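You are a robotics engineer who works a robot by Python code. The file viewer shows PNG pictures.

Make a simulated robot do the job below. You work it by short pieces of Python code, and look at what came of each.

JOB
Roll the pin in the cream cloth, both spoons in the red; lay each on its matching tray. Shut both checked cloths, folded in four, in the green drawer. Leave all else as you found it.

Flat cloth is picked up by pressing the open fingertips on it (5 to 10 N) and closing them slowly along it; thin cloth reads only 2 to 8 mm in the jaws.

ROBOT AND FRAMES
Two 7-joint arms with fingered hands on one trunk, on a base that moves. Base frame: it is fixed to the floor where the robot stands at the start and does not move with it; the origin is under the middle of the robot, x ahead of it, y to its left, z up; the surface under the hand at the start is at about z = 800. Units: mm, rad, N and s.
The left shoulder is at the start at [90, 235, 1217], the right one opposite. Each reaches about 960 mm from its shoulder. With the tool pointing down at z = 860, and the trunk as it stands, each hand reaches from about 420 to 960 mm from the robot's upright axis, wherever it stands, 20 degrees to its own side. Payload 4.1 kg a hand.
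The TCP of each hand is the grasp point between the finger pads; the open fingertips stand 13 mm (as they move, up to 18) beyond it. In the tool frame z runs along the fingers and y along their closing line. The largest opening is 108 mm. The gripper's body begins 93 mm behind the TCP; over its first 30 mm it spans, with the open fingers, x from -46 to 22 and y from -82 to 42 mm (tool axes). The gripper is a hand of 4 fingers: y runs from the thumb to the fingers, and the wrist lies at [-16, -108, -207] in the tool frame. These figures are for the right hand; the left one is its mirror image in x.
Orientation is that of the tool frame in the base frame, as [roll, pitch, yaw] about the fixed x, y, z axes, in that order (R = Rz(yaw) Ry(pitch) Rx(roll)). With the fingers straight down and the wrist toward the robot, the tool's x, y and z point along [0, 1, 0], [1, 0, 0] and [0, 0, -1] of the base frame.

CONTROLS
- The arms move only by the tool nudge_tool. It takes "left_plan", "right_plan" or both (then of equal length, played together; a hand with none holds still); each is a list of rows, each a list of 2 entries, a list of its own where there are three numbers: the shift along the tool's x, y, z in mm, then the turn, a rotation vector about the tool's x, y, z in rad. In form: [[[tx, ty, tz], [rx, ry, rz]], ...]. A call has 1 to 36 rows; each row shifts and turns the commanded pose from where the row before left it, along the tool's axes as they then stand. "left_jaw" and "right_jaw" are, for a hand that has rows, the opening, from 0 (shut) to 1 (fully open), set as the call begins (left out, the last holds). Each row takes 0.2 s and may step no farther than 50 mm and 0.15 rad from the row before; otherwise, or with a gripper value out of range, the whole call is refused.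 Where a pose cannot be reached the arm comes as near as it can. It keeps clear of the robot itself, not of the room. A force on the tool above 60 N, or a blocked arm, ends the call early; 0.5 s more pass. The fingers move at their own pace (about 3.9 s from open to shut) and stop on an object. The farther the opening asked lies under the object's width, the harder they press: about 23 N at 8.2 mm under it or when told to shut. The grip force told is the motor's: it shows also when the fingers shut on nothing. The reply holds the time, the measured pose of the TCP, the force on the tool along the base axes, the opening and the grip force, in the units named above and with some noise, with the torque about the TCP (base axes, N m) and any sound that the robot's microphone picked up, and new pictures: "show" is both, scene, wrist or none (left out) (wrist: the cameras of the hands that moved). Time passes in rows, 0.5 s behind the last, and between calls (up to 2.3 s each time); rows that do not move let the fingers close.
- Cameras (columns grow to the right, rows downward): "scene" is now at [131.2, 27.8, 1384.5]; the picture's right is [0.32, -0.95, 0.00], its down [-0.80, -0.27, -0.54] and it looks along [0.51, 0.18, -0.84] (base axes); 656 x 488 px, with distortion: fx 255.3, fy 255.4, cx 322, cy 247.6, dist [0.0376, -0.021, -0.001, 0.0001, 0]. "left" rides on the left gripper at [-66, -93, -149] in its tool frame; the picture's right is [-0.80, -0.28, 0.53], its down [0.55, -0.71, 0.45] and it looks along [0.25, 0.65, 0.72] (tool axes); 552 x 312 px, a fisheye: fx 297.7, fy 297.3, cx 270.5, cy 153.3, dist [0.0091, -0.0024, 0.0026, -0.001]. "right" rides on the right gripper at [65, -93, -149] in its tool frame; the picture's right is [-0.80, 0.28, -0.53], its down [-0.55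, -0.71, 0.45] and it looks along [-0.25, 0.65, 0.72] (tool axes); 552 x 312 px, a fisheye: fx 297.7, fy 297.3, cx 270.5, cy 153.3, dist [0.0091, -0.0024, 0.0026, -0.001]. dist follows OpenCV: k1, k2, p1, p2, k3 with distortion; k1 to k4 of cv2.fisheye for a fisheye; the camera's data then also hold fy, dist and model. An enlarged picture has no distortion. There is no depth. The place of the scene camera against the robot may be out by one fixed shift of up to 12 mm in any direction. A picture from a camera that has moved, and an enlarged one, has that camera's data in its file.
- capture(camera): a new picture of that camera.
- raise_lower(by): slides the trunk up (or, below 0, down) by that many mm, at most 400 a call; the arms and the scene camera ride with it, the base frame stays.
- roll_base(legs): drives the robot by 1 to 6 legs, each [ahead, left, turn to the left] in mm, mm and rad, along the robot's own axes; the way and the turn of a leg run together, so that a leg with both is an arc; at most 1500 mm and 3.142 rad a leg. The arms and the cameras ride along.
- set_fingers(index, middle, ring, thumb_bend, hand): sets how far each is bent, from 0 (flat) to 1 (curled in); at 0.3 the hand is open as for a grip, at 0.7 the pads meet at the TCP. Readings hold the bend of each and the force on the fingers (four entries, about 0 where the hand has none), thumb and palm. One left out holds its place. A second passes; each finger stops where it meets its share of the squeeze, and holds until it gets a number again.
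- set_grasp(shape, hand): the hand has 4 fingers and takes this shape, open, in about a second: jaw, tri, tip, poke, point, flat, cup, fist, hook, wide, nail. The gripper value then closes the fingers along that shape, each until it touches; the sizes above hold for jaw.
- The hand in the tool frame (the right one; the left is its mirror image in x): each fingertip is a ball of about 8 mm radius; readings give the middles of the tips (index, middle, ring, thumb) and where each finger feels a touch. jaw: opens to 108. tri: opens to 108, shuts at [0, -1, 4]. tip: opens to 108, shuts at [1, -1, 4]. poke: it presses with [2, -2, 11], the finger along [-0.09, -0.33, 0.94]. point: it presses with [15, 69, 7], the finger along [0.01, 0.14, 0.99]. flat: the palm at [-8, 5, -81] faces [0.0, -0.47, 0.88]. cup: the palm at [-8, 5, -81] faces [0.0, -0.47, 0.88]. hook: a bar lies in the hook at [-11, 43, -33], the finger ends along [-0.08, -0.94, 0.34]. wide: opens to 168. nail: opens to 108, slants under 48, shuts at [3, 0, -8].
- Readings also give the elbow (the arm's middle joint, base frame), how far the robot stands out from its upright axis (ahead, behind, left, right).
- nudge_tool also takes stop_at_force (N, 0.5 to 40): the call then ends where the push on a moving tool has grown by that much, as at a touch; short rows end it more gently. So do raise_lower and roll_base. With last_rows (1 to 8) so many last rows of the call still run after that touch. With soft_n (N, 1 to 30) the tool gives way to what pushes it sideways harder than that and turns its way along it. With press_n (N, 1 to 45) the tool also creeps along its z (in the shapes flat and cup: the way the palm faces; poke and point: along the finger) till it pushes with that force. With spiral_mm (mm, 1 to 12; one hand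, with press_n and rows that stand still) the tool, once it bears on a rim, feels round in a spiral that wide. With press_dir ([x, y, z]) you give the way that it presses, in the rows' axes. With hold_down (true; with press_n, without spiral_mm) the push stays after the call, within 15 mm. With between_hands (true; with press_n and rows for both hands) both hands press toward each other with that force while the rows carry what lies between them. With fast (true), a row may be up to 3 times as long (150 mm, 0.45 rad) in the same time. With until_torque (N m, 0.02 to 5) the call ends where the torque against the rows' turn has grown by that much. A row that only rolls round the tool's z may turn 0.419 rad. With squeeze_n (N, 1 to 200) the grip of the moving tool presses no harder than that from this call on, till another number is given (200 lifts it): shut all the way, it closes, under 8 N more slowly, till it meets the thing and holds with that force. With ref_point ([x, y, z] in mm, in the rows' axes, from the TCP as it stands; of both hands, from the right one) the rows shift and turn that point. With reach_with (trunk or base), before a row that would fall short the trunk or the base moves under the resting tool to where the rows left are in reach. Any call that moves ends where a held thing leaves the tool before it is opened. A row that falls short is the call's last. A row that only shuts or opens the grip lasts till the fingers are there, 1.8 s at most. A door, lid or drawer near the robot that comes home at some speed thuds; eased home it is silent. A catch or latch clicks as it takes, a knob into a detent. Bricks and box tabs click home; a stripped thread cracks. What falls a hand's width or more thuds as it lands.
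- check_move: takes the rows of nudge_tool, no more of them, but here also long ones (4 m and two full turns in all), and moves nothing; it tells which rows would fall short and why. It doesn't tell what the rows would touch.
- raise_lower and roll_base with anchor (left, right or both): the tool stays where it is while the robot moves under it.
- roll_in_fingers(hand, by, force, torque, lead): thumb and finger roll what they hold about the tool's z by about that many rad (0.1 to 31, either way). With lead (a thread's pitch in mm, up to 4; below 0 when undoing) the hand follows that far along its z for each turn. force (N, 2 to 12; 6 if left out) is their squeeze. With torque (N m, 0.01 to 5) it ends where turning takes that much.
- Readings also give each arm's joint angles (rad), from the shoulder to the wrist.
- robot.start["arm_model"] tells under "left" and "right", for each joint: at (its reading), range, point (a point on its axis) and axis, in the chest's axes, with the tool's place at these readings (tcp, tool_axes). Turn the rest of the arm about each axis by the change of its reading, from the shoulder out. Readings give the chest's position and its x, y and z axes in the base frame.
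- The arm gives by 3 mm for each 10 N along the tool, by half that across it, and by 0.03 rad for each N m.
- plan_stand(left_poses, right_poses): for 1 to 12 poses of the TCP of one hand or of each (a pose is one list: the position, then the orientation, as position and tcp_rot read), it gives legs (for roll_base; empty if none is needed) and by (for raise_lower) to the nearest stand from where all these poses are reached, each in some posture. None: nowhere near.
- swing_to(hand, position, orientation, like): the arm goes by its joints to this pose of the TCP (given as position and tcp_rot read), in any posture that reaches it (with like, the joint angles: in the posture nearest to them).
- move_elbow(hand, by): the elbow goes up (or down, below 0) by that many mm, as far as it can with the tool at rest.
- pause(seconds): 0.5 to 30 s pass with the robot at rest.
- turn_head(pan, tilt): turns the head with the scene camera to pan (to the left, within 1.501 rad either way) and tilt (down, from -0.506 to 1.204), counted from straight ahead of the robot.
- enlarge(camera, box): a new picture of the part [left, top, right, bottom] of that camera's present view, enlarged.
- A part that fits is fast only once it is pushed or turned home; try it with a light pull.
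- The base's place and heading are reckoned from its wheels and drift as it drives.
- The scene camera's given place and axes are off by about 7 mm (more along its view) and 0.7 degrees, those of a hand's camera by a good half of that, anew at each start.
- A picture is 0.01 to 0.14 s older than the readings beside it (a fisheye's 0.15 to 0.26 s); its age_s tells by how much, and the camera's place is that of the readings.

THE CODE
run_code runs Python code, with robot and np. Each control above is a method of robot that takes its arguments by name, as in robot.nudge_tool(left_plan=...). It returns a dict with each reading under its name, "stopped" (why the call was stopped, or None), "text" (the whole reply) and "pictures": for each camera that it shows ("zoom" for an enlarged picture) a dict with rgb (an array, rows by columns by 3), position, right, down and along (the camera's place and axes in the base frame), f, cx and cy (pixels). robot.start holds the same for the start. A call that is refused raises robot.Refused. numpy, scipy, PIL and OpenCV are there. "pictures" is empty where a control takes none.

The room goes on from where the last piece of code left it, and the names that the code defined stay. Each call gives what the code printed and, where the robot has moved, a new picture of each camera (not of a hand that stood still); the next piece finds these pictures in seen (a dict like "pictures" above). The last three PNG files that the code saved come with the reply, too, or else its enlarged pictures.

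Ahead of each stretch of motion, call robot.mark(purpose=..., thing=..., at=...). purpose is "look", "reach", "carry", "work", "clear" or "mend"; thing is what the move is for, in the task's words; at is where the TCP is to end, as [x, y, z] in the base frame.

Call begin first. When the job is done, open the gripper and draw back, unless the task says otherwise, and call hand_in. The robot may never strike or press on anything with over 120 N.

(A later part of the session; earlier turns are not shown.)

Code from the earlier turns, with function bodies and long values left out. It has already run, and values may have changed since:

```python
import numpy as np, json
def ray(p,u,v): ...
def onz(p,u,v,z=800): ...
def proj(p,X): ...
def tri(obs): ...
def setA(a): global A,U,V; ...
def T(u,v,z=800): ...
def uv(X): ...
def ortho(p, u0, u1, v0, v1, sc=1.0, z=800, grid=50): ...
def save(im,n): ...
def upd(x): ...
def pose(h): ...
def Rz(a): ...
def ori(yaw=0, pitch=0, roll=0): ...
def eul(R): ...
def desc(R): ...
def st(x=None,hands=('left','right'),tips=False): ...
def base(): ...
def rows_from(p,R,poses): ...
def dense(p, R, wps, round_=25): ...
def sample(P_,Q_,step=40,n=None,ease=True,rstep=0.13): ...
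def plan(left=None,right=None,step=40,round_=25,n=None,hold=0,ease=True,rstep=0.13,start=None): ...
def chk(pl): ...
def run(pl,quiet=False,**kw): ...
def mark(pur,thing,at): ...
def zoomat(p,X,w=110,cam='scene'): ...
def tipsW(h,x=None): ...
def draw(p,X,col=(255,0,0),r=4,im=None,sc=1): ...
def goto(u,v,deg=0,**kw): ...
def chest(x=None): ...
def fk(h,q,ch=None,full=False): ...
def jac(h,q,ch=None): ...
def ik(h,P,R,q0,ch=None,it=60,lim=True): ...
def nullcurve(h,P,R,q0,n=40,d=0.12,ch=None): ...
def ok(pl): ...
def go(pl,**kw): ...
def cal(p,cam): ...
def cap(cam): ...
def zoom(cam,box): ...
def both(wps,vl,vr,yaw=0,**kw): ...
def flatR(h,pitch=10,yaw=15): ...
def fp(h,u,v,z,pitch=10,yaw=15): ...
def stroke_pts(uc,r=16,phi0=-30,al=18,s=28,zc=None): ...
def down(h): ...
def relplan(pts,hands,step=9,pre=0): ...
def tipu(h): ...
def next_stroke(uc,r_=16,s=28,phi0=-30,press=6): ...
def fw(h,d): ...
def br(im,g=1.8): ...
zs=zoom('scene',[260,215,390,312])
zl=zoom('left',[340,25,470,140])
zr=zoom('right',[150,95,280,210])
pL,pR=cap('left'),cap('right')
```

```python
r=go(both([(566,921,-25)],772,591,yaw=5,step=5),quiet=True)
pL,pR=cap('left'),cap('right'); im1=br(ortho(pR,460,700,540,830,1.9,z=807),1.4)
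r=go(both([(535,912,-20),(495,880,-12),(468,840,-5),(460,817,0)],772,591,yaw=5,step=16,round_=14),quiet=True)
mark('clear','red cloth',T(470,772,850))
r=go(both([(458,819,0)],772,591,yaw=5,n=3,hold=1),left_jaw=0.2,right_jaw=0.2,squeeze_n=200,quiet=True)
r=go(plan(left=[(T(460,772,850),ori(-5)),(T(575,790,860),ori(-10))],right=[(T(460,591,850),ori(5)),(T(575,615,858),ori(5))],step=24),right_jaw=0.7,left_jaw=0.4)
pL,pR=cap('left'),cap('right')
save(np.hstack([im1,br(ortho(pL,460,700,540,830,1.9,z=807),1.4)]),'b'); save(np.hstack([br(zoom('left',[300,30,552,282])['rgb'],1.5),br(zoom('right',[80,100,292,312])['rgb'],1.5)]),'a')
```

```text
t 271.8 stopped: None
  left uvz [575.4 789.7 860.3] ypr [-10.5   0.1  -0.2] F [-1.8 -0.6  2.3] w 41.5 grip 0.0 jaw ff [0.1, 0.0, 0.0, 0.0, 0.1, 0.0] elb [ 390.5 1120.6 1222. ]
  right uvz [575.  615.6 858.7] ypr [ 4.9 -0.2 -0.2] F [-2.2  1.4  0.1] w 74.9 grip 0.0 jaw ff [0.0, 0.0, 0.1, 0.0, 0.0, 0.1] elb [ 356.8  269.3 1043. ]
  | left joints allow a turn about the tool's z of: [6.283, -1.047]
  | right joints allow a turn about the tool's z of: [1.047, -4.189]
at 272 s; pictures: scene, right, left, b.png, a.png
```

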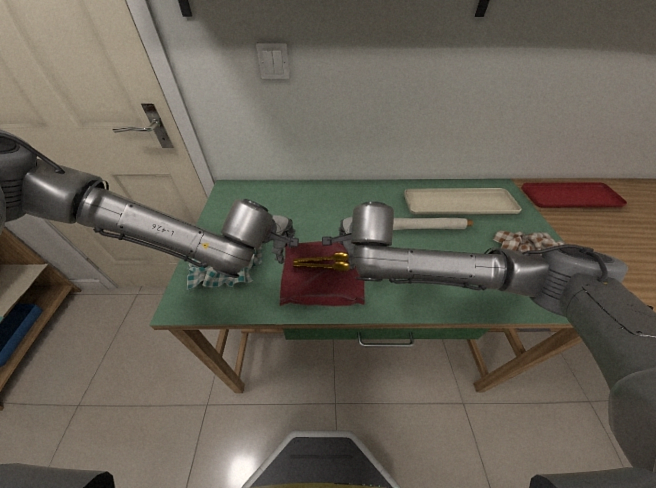

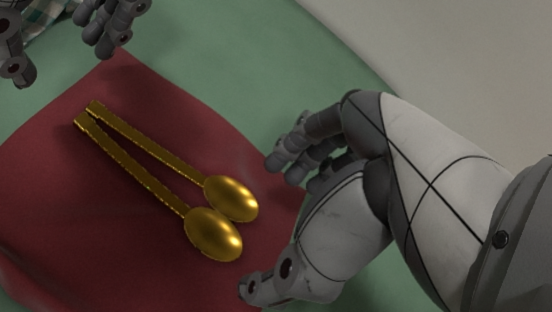

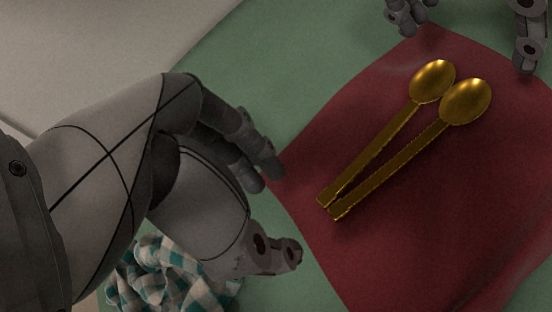

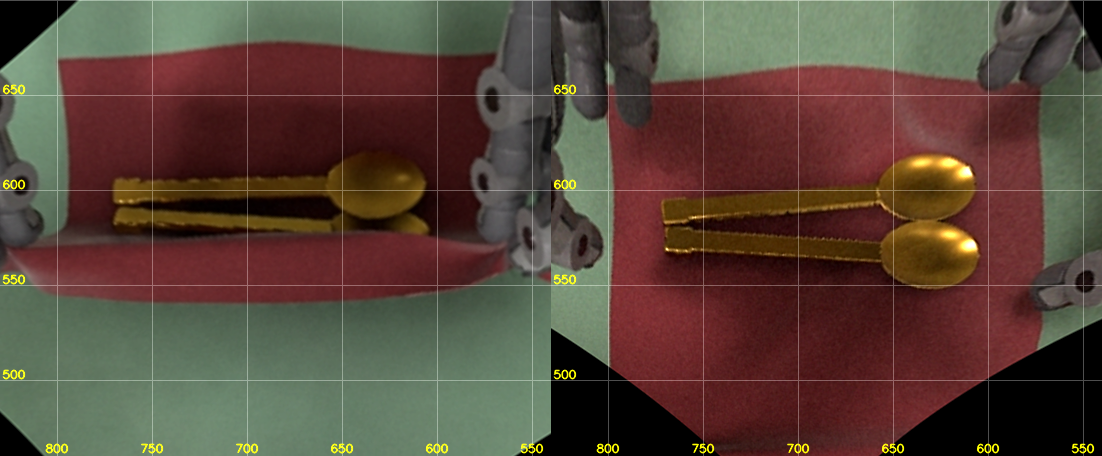

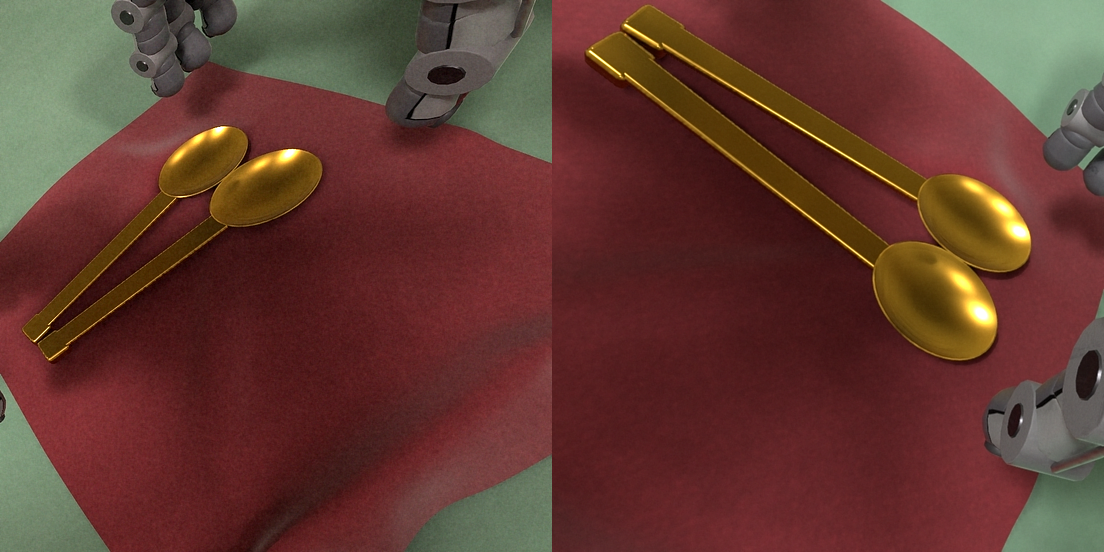

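```python
mark('work','both spoons',T(582,633,815))
r=go(plan(left=[(T(640,800,850),ori(-10))],right=[(T(584,633,840),ori(3,2.5)),(T(584,633,815.3),ori(3,2.5))],step=14,round_=8),right_jaw=0.76)
print(np.array([uv(a) for a in tipsW('right')]))
r=go(plan(right=[(T(582,633,815),ori(3,2.5))],n=9,hold=3),right_jaw=0.36,squeeze_n=3); st(None,['right'],True)
pL=cap('left')
save(np.hstack([br(zoom('left',[352,30,552,230])['rgb'],1.5),br(zoom('right',[150,110,350,310])['rgb'],1.5)]),'a')
```

```text
t 273.3 stopped: None
  left uvz [640.  799.7 849.8] ypr [-10.   -0.   -0.2] F [-1.7  1.1  1. ] w 41.5 grip 0.0 jaw ff [0.1, 0.0, 0.0, 0.0, 0.0, 0.0] elb [ 399.5 1106.  1220. ]
  right uvz [584.9 633.3 814.7] ypr [3.  2.7 0. ] F [0.3 0.7 0.2] w 81.0 grip 0.1 jaw ff [0.0, 0.0, 0.0, 0.1, 0.0, 0.1] elb [ 351.6  290.  1016. ]
  | left joints allow a turn about the tool's z of: [6.283, -1.92]
  | right joints allow a turn about the tool's z of: [0.873, -1.222]
[[633.3 645.2 813.2]
 [633.2 626.1 812.8]
 [634.5 608.5 816.9]
 [537.6 625.7 809.1]]
t 274.9 stopped: stopped in row 3 (right hand): the held thing left the tool; the commanded pose is now the measured one
  right uvz [583.9 633.2 814.9] ypr [3.  2.7 0. ] F [-0.2  0.   0.6] w 41.0 grip 2.7 jaw ff [0.4, 0.6, 0.1, 0.1, 0.6, 0.1] elb [ 350.7  289.6 1016. ]
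  | right joints allow a turn about the tool's z of: [0.873, -1.222]
  | stopped in row 3 (right hand): the held thing left the tool; the commanded pose is now the measured one
t 274.9 stopped: stopped in row 3 (right hand): the held thing left the tool; the commanded pose is now the measured one
  right uvz [583.9 633.2 814.9] ypr [3.  2.7 0. ] F [-0.2  0.   0.6] w 41.0 grip 2.7 jaw ff [0.4, 0.6, 0.1, 0.1, 0.6, 0.1] elb [ 350.7  289.6 1016. ]
    tips [[7.7, 27.1, 4.3], [-10.4, 28.3, 4.5], [-28.0, 24.1, -1.0], [-1.9, -28.2, 3.2]] q [0.862, 0.62, -1.3, 1.946, 0.278, -1.417, 1.489] bend [0.56, 0.55, 0.59, 0.55]
  | right joints allow a turn about the tool's z of: [0.873, -1.222]
  | stopped in row 3 (right hand): the held thing left the tool; the commanded pose is now the measured one
at 275 s; pictures: scene, right, left, a.png
```

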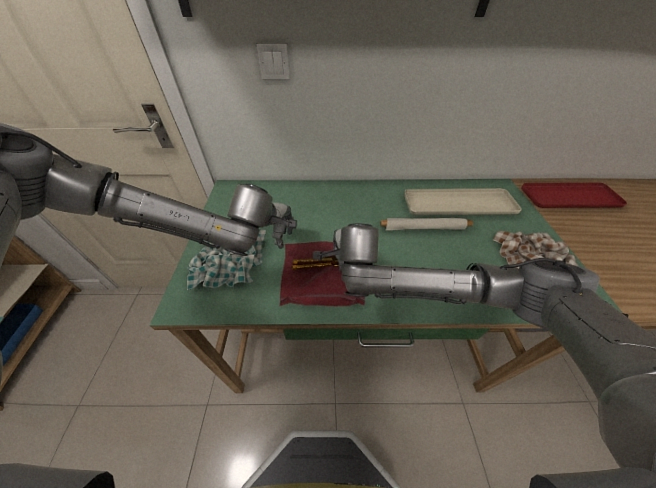

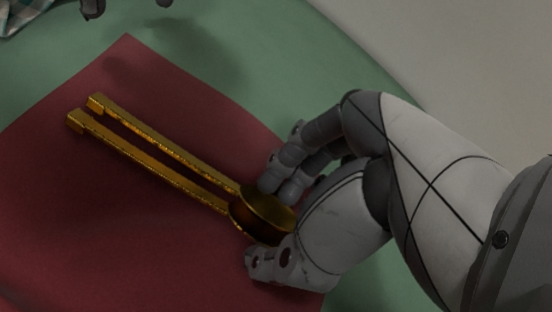

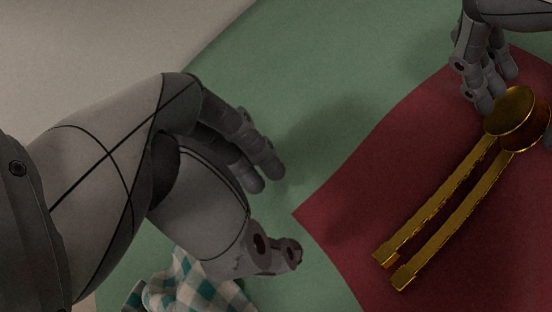

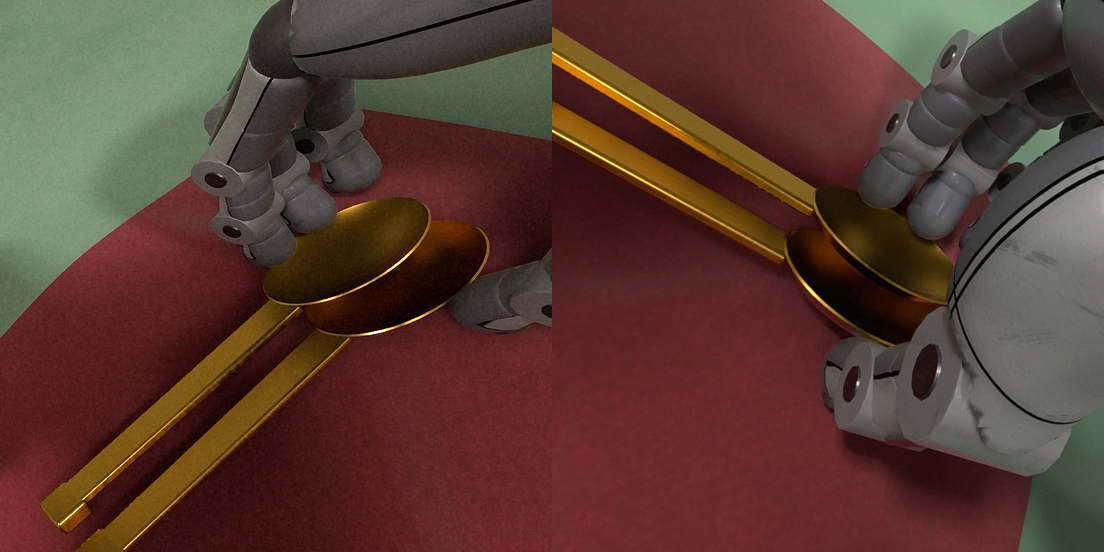

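```python
r=go(plan(right=[(T(582,633,815),ori(3,2.5))],n=2,hold=2),right_jaw=0.29,squeeze_n=3); st(None,['right'],True)
i1=br(zoom('left',[352,30,552,230])['rgb'],1.5)
mark('clear','both spoons',T(600,615,850))
r=go(plan(right=[(T(582,633,817),ori(3,2.5))],n=2,hold=1),right_jaw=0.46,squeeze_n=200,quiet=True)
r=go(plan(right=[(T(582,633,842),ori(3,2.5)),(T(636,596,842),ori(5,3))],step=18))
pL,pR=cap('left'),cap('right')
save(np.hstack([i1,br(zoom('left',[352,30,552,230])['rgb'],1.5)]),'a')
save(br(np.hstack([ortho(pL,460,700,540,830,1.9,z=803),ortho(pR,460,700,540,830,1.9,z=803)]),1.4),'b')
```

```text
t 276.7 stopped: None
  right uvz [582.2 632.5 815.1] ypr [3.  2.7 0. ] F [0.1 0.6 0.6] w 29.6 grip 0.0 jaw ff [0.2, 0.4, 0.0, 0.0, 0.2, 0.1] elb [ 349.8  289.1 1016. ]
  | right joints allow a turn about the tool's z of: [0.873, -1.222]
t 276.7 stopped: None
  right uvz [582.2 632.5 815.1] ypr [3.  2.7 0. ] F [0.1 0.6 0.6] w 29.6 grip 0.0 jaw ff [0.2, 0.4, 0.0, 0.0, 0.2, 0.1] elb [ 349.8  289.1 1016. ]
    tips [[8.9, 23.3, 4.2], [-9.5, 23.5, 4.1], [-27.5, 20.0, -0.1], [-0.8, -22.6, 2.9]] q [0.86, 0.621, -1.3, 1.951, 0.276, -1.421, 1.489] bend [0.59, 0.59, 0.61, 0.59]
  | right joints allow a turn about the tool's z of: [0.873, -1.222]
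t 279.9 stopped: None
  right uvz [636.5 595.8 842. ] ypr [ 5.   2.9 -0.2] F [-1.7  0.4 -0.2] w 48.8 grip 0.1 jaw ff [0.1, 0.0, 0.0, 0.1, 0.0, 0.1] elb [ 358.5  267.9 1049. ]
  | right joints allow a turn about the tool's z of: [1.222, -1.047]
at 280 s; pictures: scene, right, a.png, b.png
```

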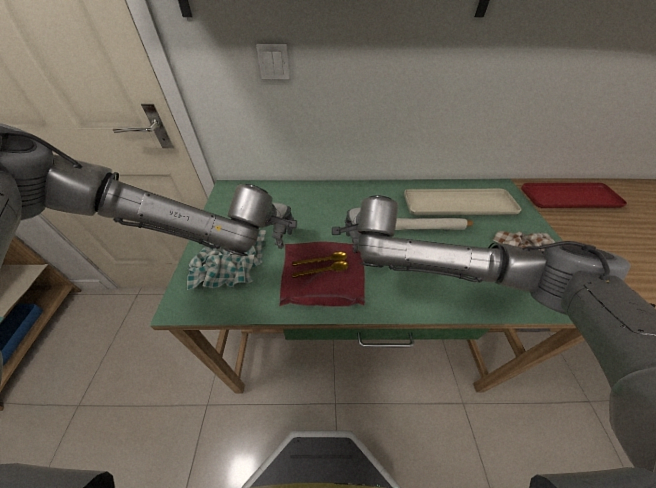

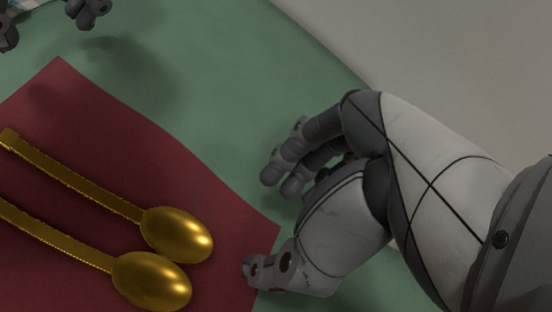

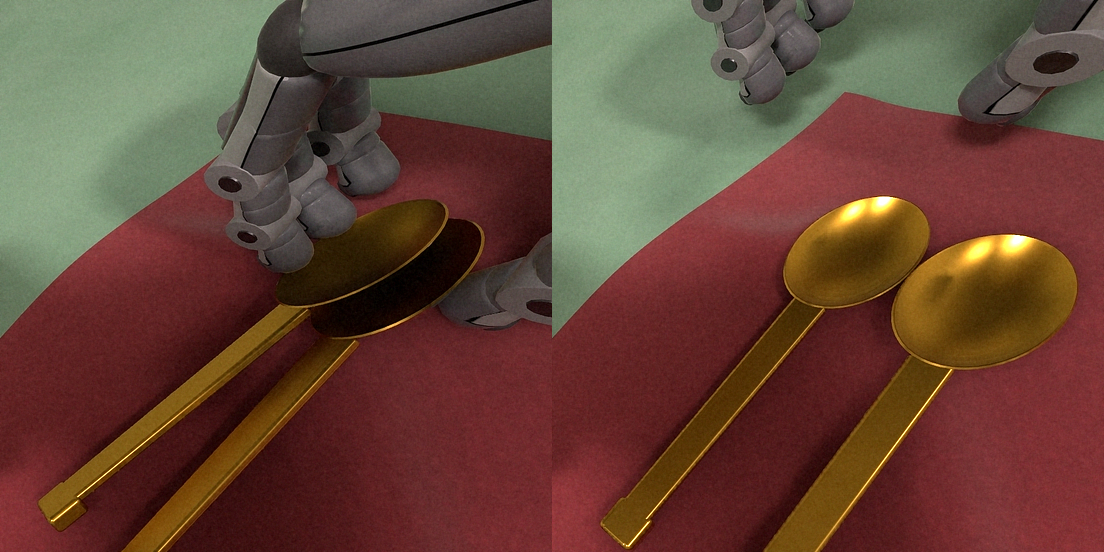

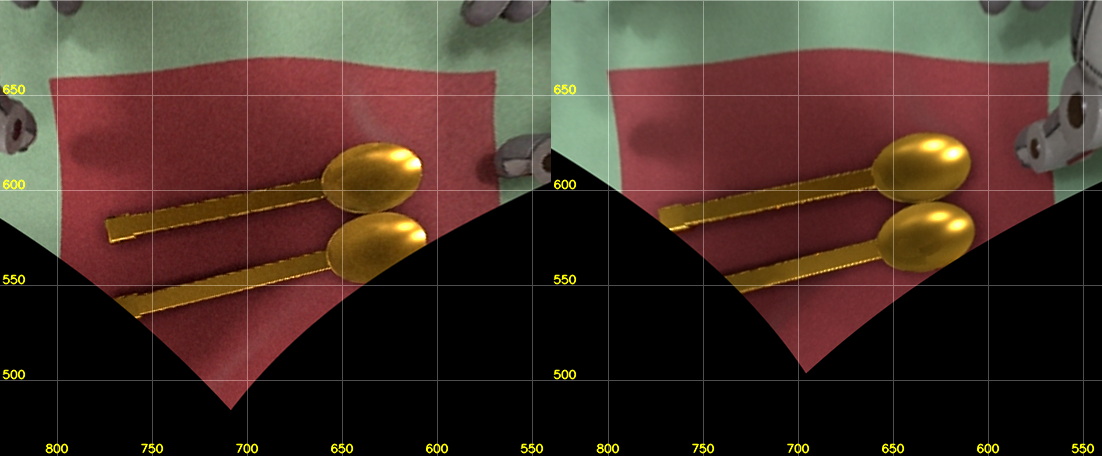

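```python
mark('mend','both spoons',T(548,678,813))
r=upd(robot.set_grasp(shape='poke',hand='right'))
Rp=ori(35)
def poke(u,v,z): return (T(u,v,z)-Rp@np.array([2,-0.5,2.0]),Rp)
r=go(plan(right=[poke(578,678,840),poke(578,678,812)],step=18,round_=8)); print(uv(tipsW('right')[0]))
r=go(plan(right=[poke(549,678,812)],step=6)); print(uv(tipsW('right')[0]))
r=go(plan(right=[poke(553,678,814),poke(556,672,838),poke(607,622,834)],step=16,round_=8)); print(uv(tipsW('right')[0]))
pL,pR=cap('left'),cap('right')
save(br(np.hstack([ortho(pL,460,700,540,830,1.9,z=809),ortho(pR,460,700,540,830,1.9,z=809)]),1.4),'b')
```

```text
t 283.6 stopped: None
  right uvz [579.7 676.9 814.3] ypr [35.   0.2  0. ] F [-0.1  1.3  0.2] w 0.0 grip 0.0 poke ff [0.0, 0.0, 0.0, 0.1, 0.0, 0.0] elb [ 369.3  285.  1051. ]
  | right joints allow a turn about the tool's z of: [1.047, -0.698]
[578.7 679.7 810.8]
t 285.0 stopped: None
  right uvz [551.2 677.  814.6] ypr [35.   0.3  0. ] F [ 0.7  1.9 -0.1] w 0.0 grip 0.1 poke ff [0.1, 0.0, 0.0, 0.0, 0.0, 0.0] elb [ 360.6  277.6 1042. ]
  | right joints allow a turn about the tool's z of: [1.222, -0.873]
[550.3 679.8 811.1]
t 287.1 stopped: None
  right uvz [608.3 619.6 835.3] ypr [35.  -0.3  0.4] F [-2.   1.3 -0.6] w 0.0 grip 0.0 poke ff [0.0, 0.0, 0.0, 0.0, 0.0, 0.0] elb [ 361.9  246.3 1083. ]
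  | right joints allow a turn about the tool's z of: [1.396, -3.491]
[607.3 622.4 831.8]
at 287 s; pictures: scene, right, b.png
```

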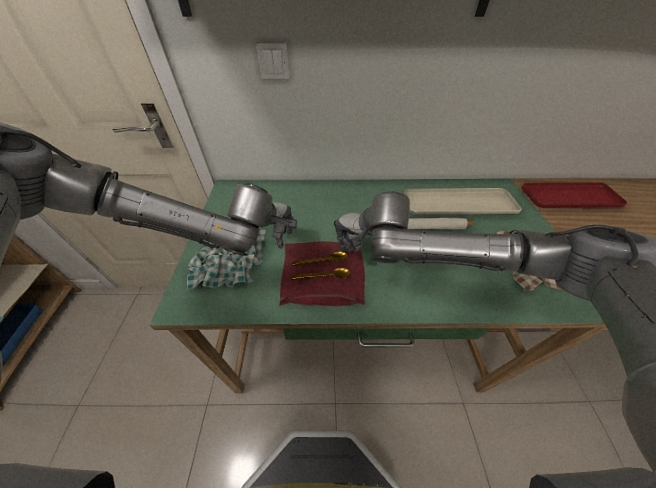

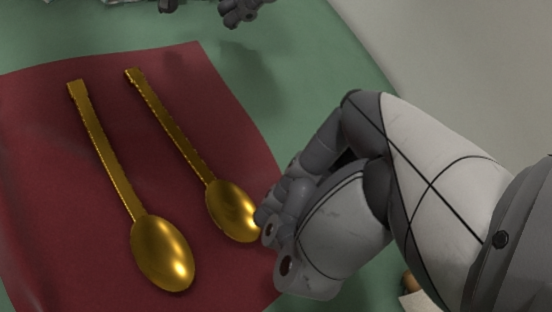

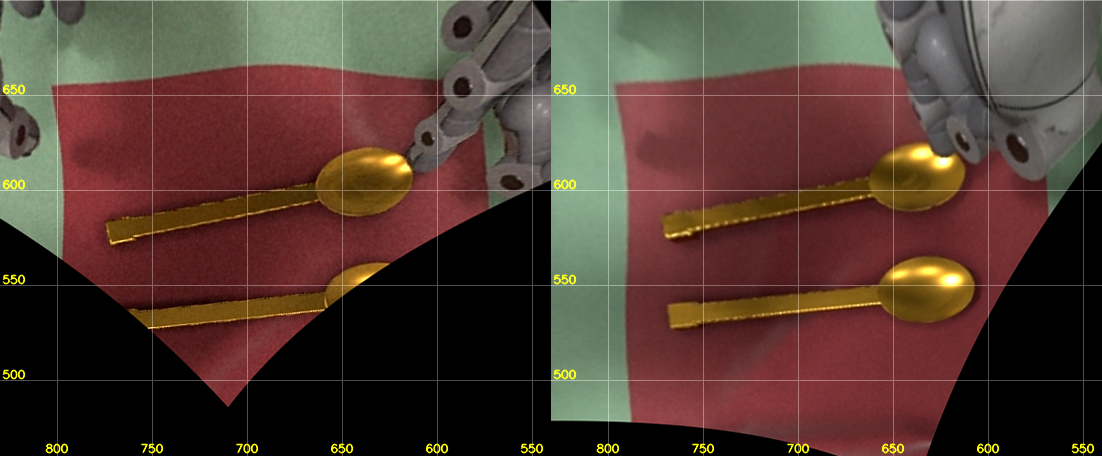

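```python
mark('reach','second spoon',T(581,760,825))
def poke(u,v,z): return (T(u,v,z)-Rp@np.array([2,0.8,3.6]),Rp)
r=go(plan(left=[(T(600,775,862),ori(-3)),(T(581,760,858),ori(8))],right=[poke(607.5,627,826),poke(607.5,627,814.5)],step=10,round_=6),left_jaw=0.26); print(uv(tipsW('right')[0]))
pL,pR=cap('left'),cap('right')
save(np.hstack([br(zoom('left',[250,20,552,312])['rgb'][:530],1.5),br(zoom('right',[30,20,330,312])['rgb'][:530],1.5)]),'a')
```

```text
t 289.2 stopped: None
  left uvz [580.8 760.1 857.6] ypr [ 8.2  0.  -0.1] F [-0.5  0.9  1.2] w 27.8 grip 0.1 jaw ff [0.0, 0.0, 0.0, 0.0, 0.0, 0.1] elb [ 416.3 1069.7 1205. ]
  right uvz [608.6 625.6 819.7] ypr [35.   0.3 -0.3] F [0.5 1.6 3.8] w 0.0 grip 0.0 poke ff [4.2, 0.0, 0.1, 0.0, 0.0, 0.0] elb [ 360.8  253.5 1070. ]
  | left joints allow a turn about the tool's z of: [6.283, -1.396]
  | right joints allow a turn about the tool's z of: [0.698, -3.491]
[606.9 628.3 817.3]
at 289 s; pictures: scene, right, left, a.png
```

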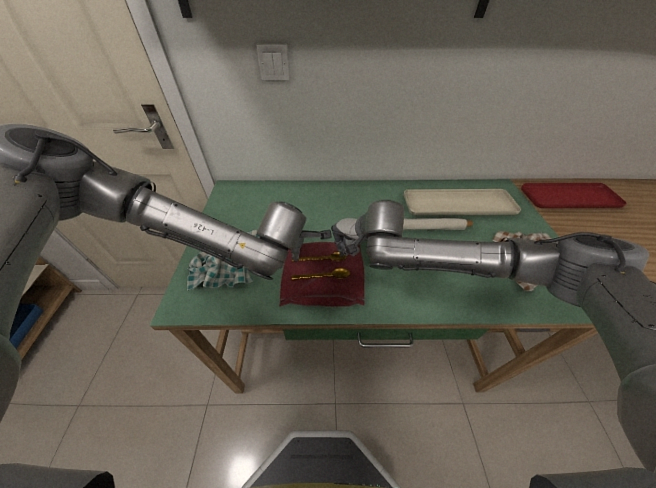

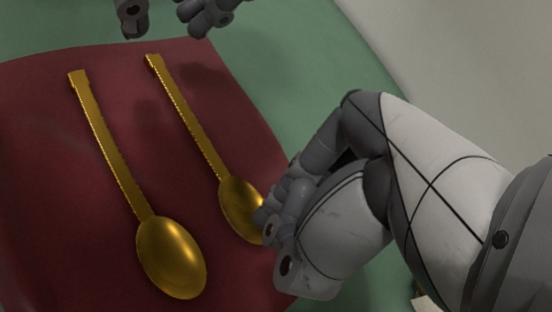

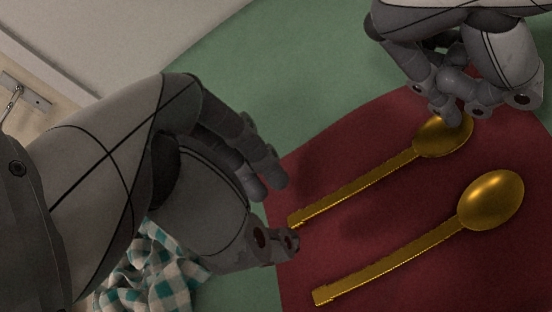

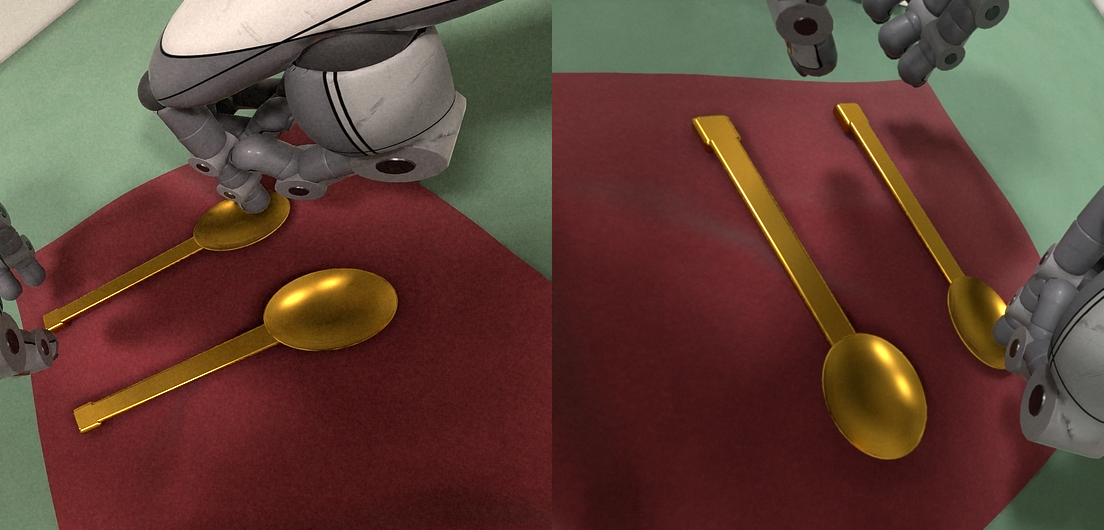

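```python
zl=zoom('left',[250,20,552,312]); zr=zoom('right',[30,20,330,312])
print('A end',uv(tri([(zl,46,322),(zr,849-552,104)])[0]),'B end',uv(tri([(zl,78,420),(zr,711-552,118)])[0]))
print('A neck',uv(tri([(zl,197,243),(zr,955-552,279)])[0]),'B neck',uv(tri([(zl,268,334),(zr,843-552,337)])[0]))
save(np.hstack([br(zoom('left',[400,80,500,180])['rgb'],1.5),br(zoom('right',[200,160,300,260])['rgb'],1.5)]),'a')
```

```text
A end [592.9 772.4 810.3] B end [530.3 766.4 809.2]
A neck [601.6 663.4 809.2] B neck [541.8 658.1 810.7]
at 289 s; pictures: a.png
```

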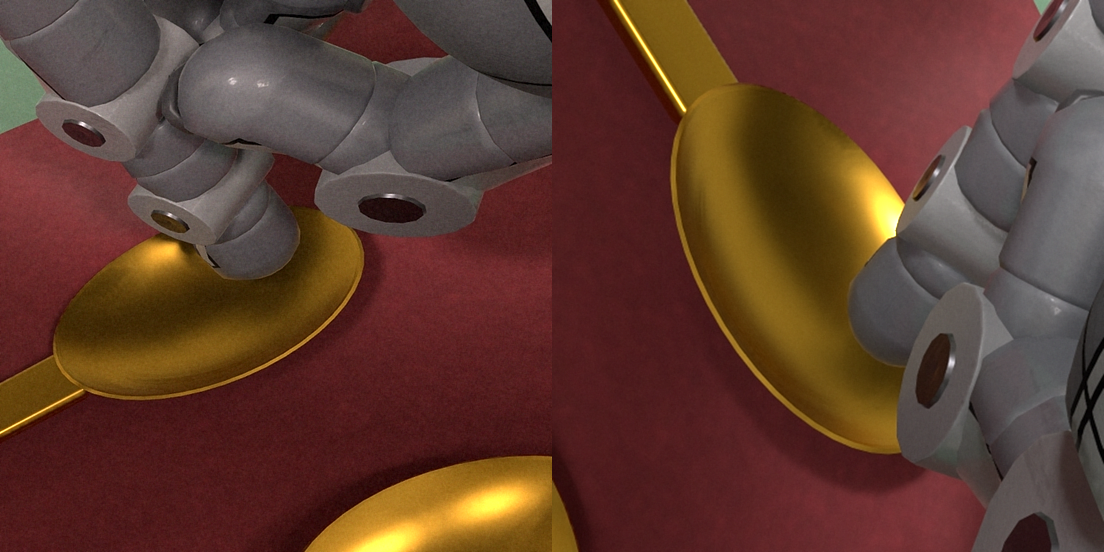

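```python
r=go(plan(right=[poke(606.5,625,821),poke(605.5,619.5,821),poke(605.5,619.5,813.5)],step=4,round_=2)); print(uv(tipsW('right')[0]))
zl=zoom('left',[250,20,552,312]); zr=zoom('right',[30,0,330,292])
save(np.hstack([br(zl['rgb'][:530],1.5),br(zr['rgb'][:530],1.5)]),'a')
```

```text
t 290.9 stopped: None
  right uvz [606.1 616.9 818.1] ypr [35.  0.  0.] F [ 1.  -0.1  5.3] w 0.0 grip 0.1 poke ff [5.1, 0.0, 0.1, 0.1, 0.0, 0.1] elb [ 356.2  246.9 1072. ]
  | right joints allow a turn about the tool's z of: [0.698, -3.491]
[603.3 619.  815.6]
at 291 s; pictures: scene, right, a.png
```

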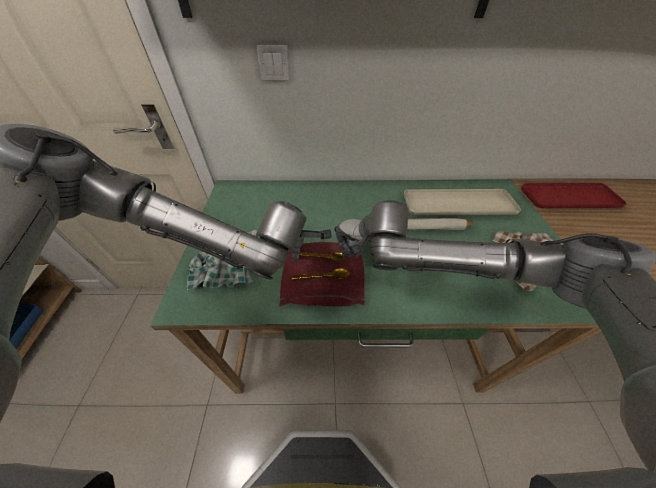

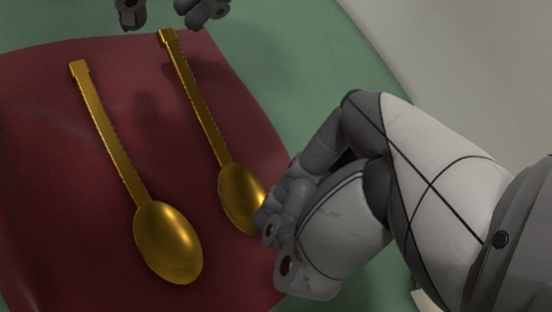

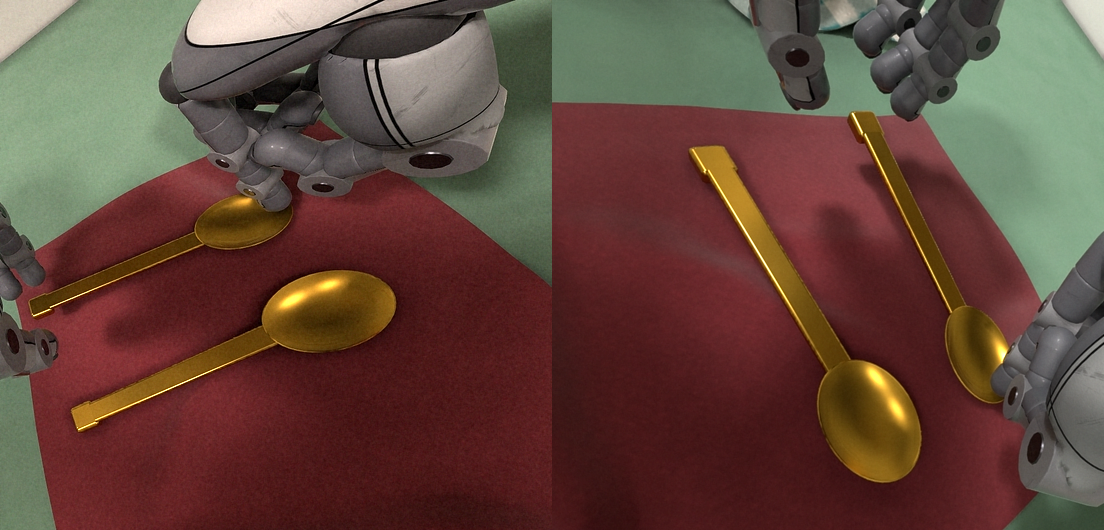

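```python
E=uv(tri([(zl,32,307),(zr,862-552,113)])[0]); N_=uv(tri([(zl,198,239),(zr,957-552,308)])[0]); print('A end',E,'neck',N_,'B end',uv(tri([(zl,76,419),(zr,707-552,148)])[0]))
print(np.array([uv(a) for a in tipsW('left')]))
```

```text
A end [599.3 773.4 825.8] neck [602.8 661.9 812.3] B end [531.3 769.4 805.5]
[[603.5 755.4 854.1]
 [601.3 773.1 854.2]
 [598.8 789.4 857.9]
 [558.8 757.9 854.7]]
at 291 s; pictures: none, as the robot has not moved
```

```python
Rl=ori(2,2,7)
r=go(plan(left=[(T(599.5,758,848),Rl),(T(599.5,758,825.5),Rl)],step=10,round_=8)); print(np.array([uv(a) for a in tipsW('left')]))
save(np.hstack([br(draw(zoom('left',[220,150,340,270]),tipsW('left')),1.6),br(draw(zoom('right',[115,0,225,110]),tipsW('left')),1.6)]),'a')
```

```text
t 292.6 stopped: None
  left uvz [599.2 758.2 826.1] ypr [2.  1.8 6.9] F [-0.9  2.   2.2] w 27.8 grip 0.0 jaw ff [0.0, 0.0, 0.0, 0.0, 0.0, 0.0] elb [ 427.1 1041.7 1193. ]
  | left joints allow a turn about the tool's z of: [4.538, -0.873]
[[621.1 751.7 822. ]
 [620.7 769.4 824.2]
 [619.8 785.3 829.9]
 [576.9 758.9 822.3]]
at 293 s; pictures: scene, left, a.png
```

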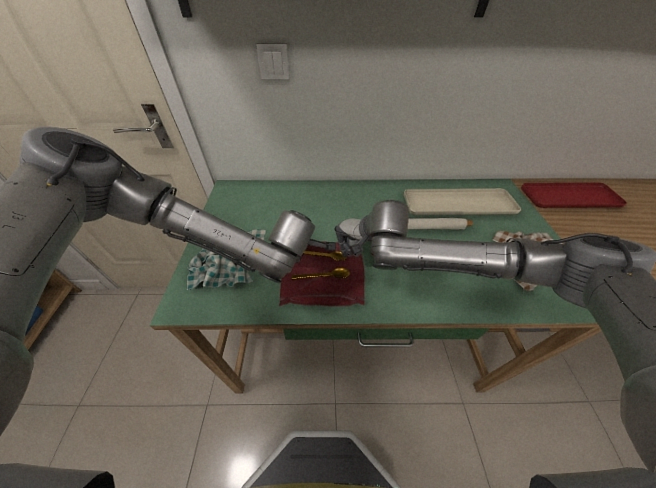

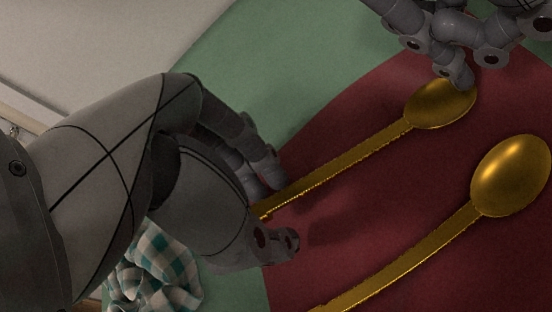

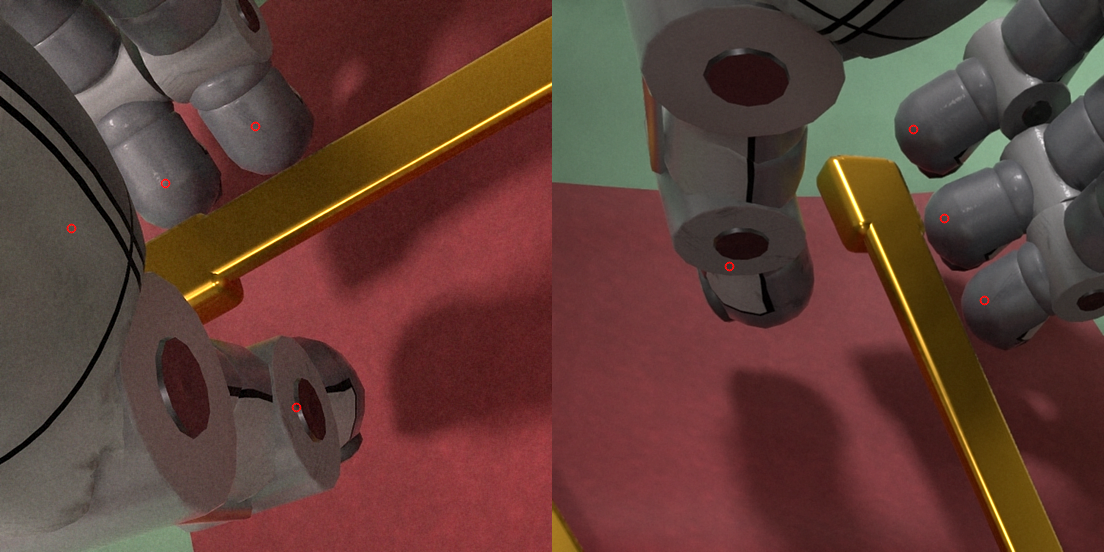

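```python
z1=zoom('left',[220,150,340,270]); z2=zoom('right',[115,0,225,110])
print('block inner top near corner',uv(tri([(z1,213,273),(z2,318,224)])[0]))
print('index',uv(tri([(z1,260,122),(z2,456,303)])[0]),'middle',uv(tri([(z1,167,172),(z2,422,220)])[0]),'thumb',uv(tri([(z1,305,395),(z2,208,275)])[0]))
```

```text
block inner top near corner [599.8 762.4 828.4]
index [625.5 752.3 819.8] middle [626.  770.1 822.6] thumb [579.6 757.2 821.9]
at 293 s; pictures: 507_zoom.png, 508_zoom.png
```

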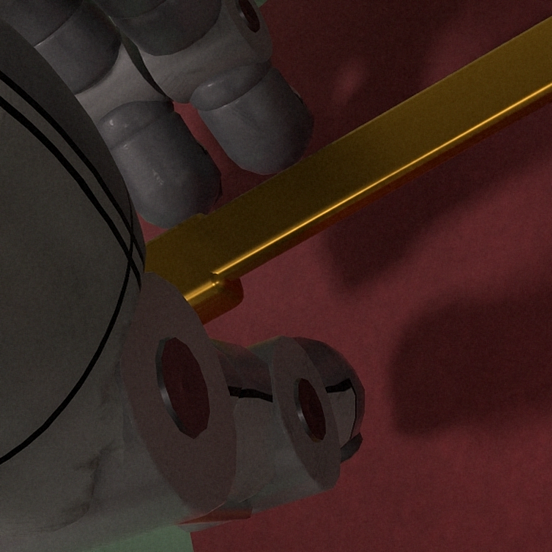

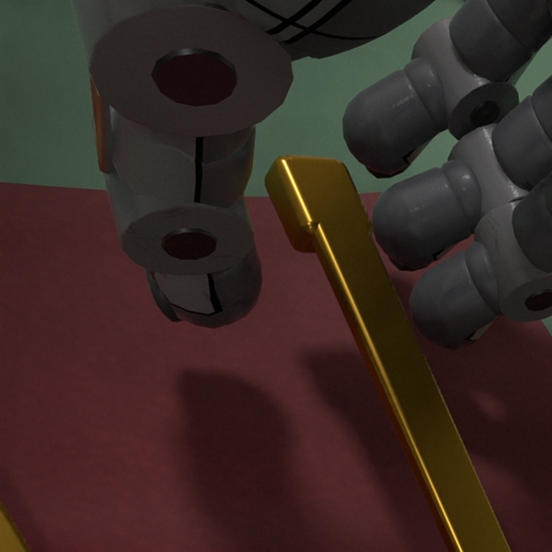

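```python
r=go(plan(left=[(T(601,760,829.3),Rl)],n=1,hold=7),left_jaw=0,squeeze_n=11); st(None,['left'],True)
mark('carry','second spoon',T(534,756,820))
r=go(plan(right=[poke(605,618,835),poke(560,580,862)],step=14,round_=10),quiet=True)
r=go(plan(left=[(T(598,760,842),ori(2,2,1)),(T(560,758,845),ori(4,2,0)),(T(534,756,838),ori(5.5,2,0))],step=10,round_=10,rstep=0.05)); 
zl=zoom('left',[230,60,552,312]); zr=zoom('right',[30,0,330,292])
save(np.hstack([br(zl['rgb'][:480],1.5),br(zr['rgb'][:480],1.5)]),'a')
```

```text
t 294.7 stopped: None
  left uvz [600.5 759.1 829.1] ypr [2.  2.1 7.2] F [-1.8  1.2  0.8] w 2.7 grip 4.8 jaw ff [1.8, 0.1, 0.0, 0.0, 1.6, 0.1] elb [ 427.1 1041.7 1195. ]
  | left joints allow a turn about the tool's z of: [4.712, -0.873]
t 294.7 stopped: None
  left uvz [600.5 759.1 829.1] ypr [2.  2.1 7.2] F [-1.8  1.2  0.8] w 2.7 grip 4.8 jaw ff [1.8, 0.1, 0.0, 0.0, 1.6, 0.1] elb [ 427.1 1041.7 1195. ]
    tips [[-7.6, 4.7, 3.4], [9.8, 6.4, 3.5], [26.2, 3.3, -0.1], [-1.2, -9.3, 2.4]] q [1.421, 0.665, -1.908, 1.948, 0.559, -1.278, 1.97] bend [0.71, 0.7, 0.71, 0.68]
  | left joints allow a turn about the tool's z of: [4.712, -0.873]
t 299.4 stopped: None
  left uvz [534.3 756.2 838.1] ypr [ 5.5  2.  -0.2] F [ 0.4  1.2 -0.8] w 0.0 grip 10.2 jaw ff [3.9, 0.0, 0.0, 0.0, 8.2, 0.0] elb [ 413.3 1073.8 1182. ]
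  | left joints allow a turn about the tool's z of: [5.411, -1.222]
at 299 s; pictures: scene, right, left, a.png
```

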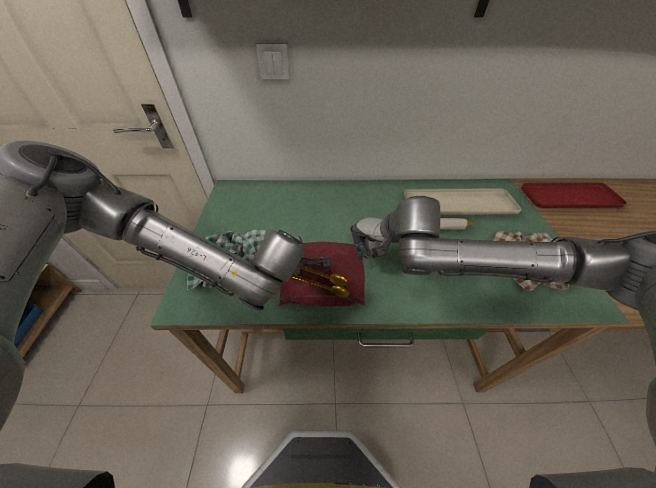

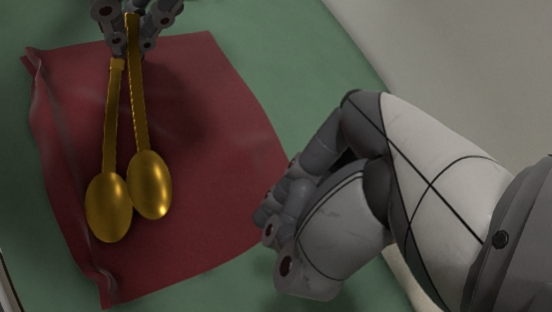

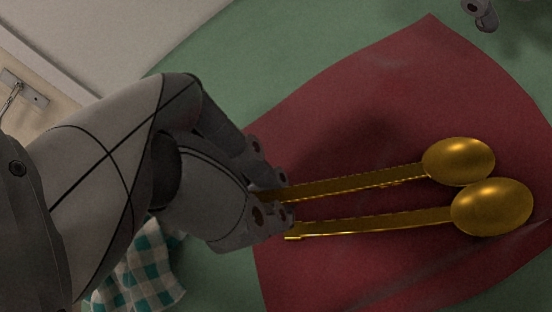

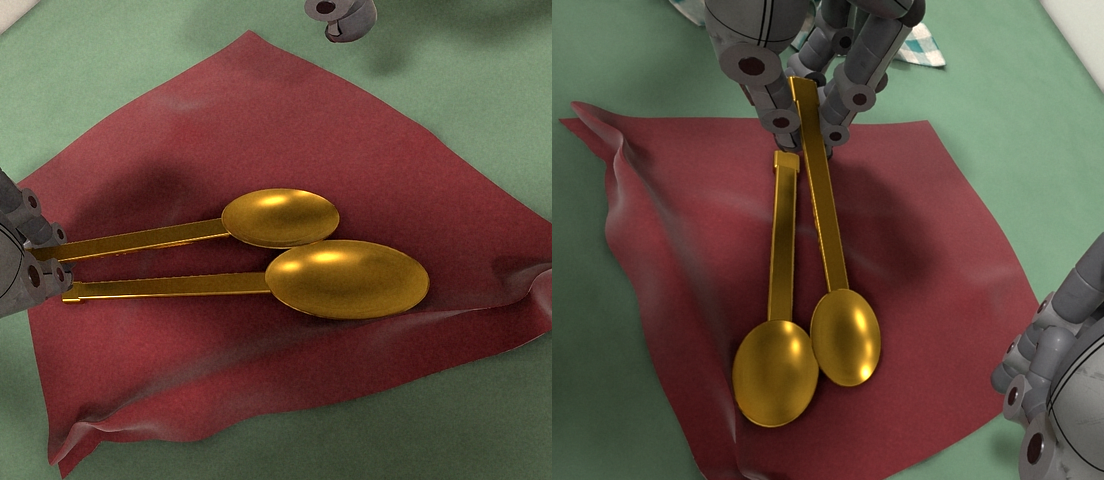

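```python
mark('mend','second spoon',T(598,762,828))
r=go(plan(left=[(T(560,758,838),ori(8,2,0)),(T(598,762,826),ori(8,2,4))],step=10,round_=10,rstep=0.05))
pL,pR=cap('left'),cap('right')
save(br(np.hstack([ortho(pL,420,700,540,830,1.9,z=809),ortho(pR,420,700,540,830,1.9,z=809)]),1.4),'b')
```

```text
t 302.2 stopped: None
  left uvz [598.  762.8 825.6] ypr [7.7 1.9 4.2] F [-2.2  0.6  0.9] w 0.0 grip 10.7 jaw ff [3.3, 0.0, 0.0, 0.1, 0.8, 0.1] elb [ 423.8 1048.9 1185. ]
  | left joints allow a turn about the tool's z of: [6.283, -1.396]
at 302 s; pictures: scene, left, b.png
```

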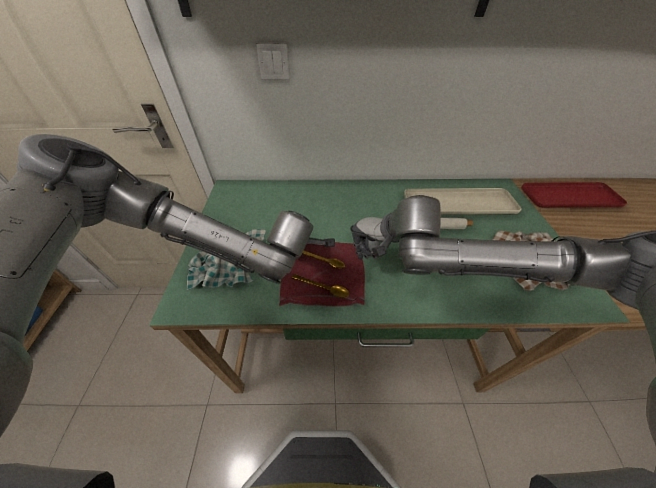

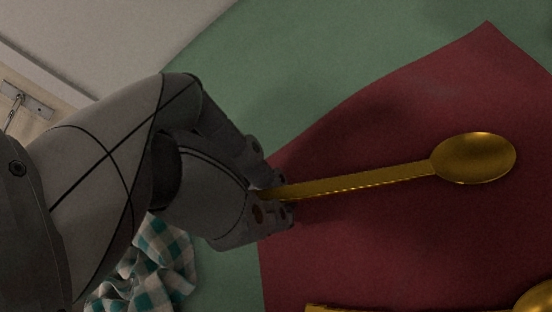

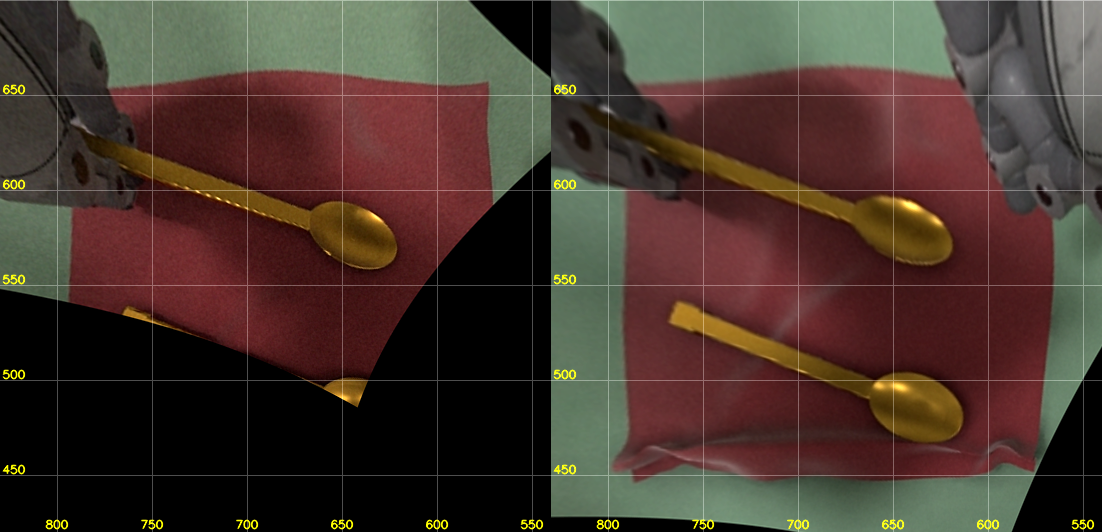

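```python
def camW(h,p,R): return p+R@np.array([65 if h=='right' else -66,-93,-149])
Rp=ori(55,10)
path=[poke(520,620,850),poke(481,672,835),poke(481,672,812),poke(520,674,812)]
print(chk(plan(right=path,step=18,round_=8)))
lc=camW('left',*pose('left')); print('left cam',uv(lc))
for p,R in path: print('left cam in right tool',R.T@(lc-p),'cam-cam',np.linalg.norm(lc-camW('right',p,R)))
```

```text
every row is in reach
right fingertips at the last pose, as now bent (base frame): [[755.0, 394.0, 813.0], [749.0, 375.0, 865.0], [753.0, 358.0, 872.0], [743.0, 390.0, 858.0]]
left cam [511.4 673.7 966.2]
left cam in right tool [  39.8   59.4 -104. ] cam-cam 160.91519703157155
left cam in right tool [ -21.9   42.1 -122.3] cam-cam 162.88082296590477
left cam in right tool [ -21.9   46.1 -145. ] cam-cam 164.10430004880496
left cam in right tool [   8.9   22.5 -149.1] cam-cam 128.4038274025186
at 302 s; pictures: scene
```

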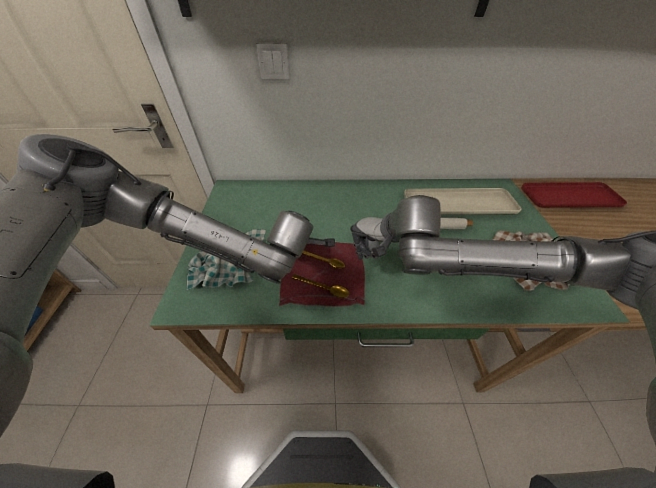

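```python
path=[poke(520,610,835),poke(483,660,826),poke(481,673,826),poke(481,673,812.3)]
r=go(plan(right=path,step=16,round_=6,rstep=0.08),quiet=True); print(uv(tipsW('right')[0]))
r=go(plan(right=[poke(520,674,812.3)],step=6),quiet=True); print(uv(tipsW('right')[0]))
r=go(plan(right=[poke(516,673,813),poke(516,668,826),poke(545,630,830),poke(569,625,828)],step=14,round_=6)); print(uv(tipsW('right')[0]))
pL,pR=cap('left'),cap('right')
save(br(np.hstack([ortho(pL,420,700,540,830,1.9,z=807),ortho(pR,420,700,540,830,1.9,z=807)]),1.4),'b')
```

```text
[479.8 672.7 813.1]
[519.5 674.8 814. ]
t 310.1 stopped: None
  right uvz [570.3 623.1 831.8] ypr [55.2 10.4  0.2] F [-1.6  1.5  0.4] w 0.0 grip 0.0 poke ff [0.0, 0.0, 0.0, 0.0, 0.0, 0.0] elb [ 331.2  205.6 1085. ]
  | right joints allow a turn about the tool's z of: [1.222, -0.349]
[568.8 625.8 829.6]
at 310 s; pictures: scene, right, b.png
```

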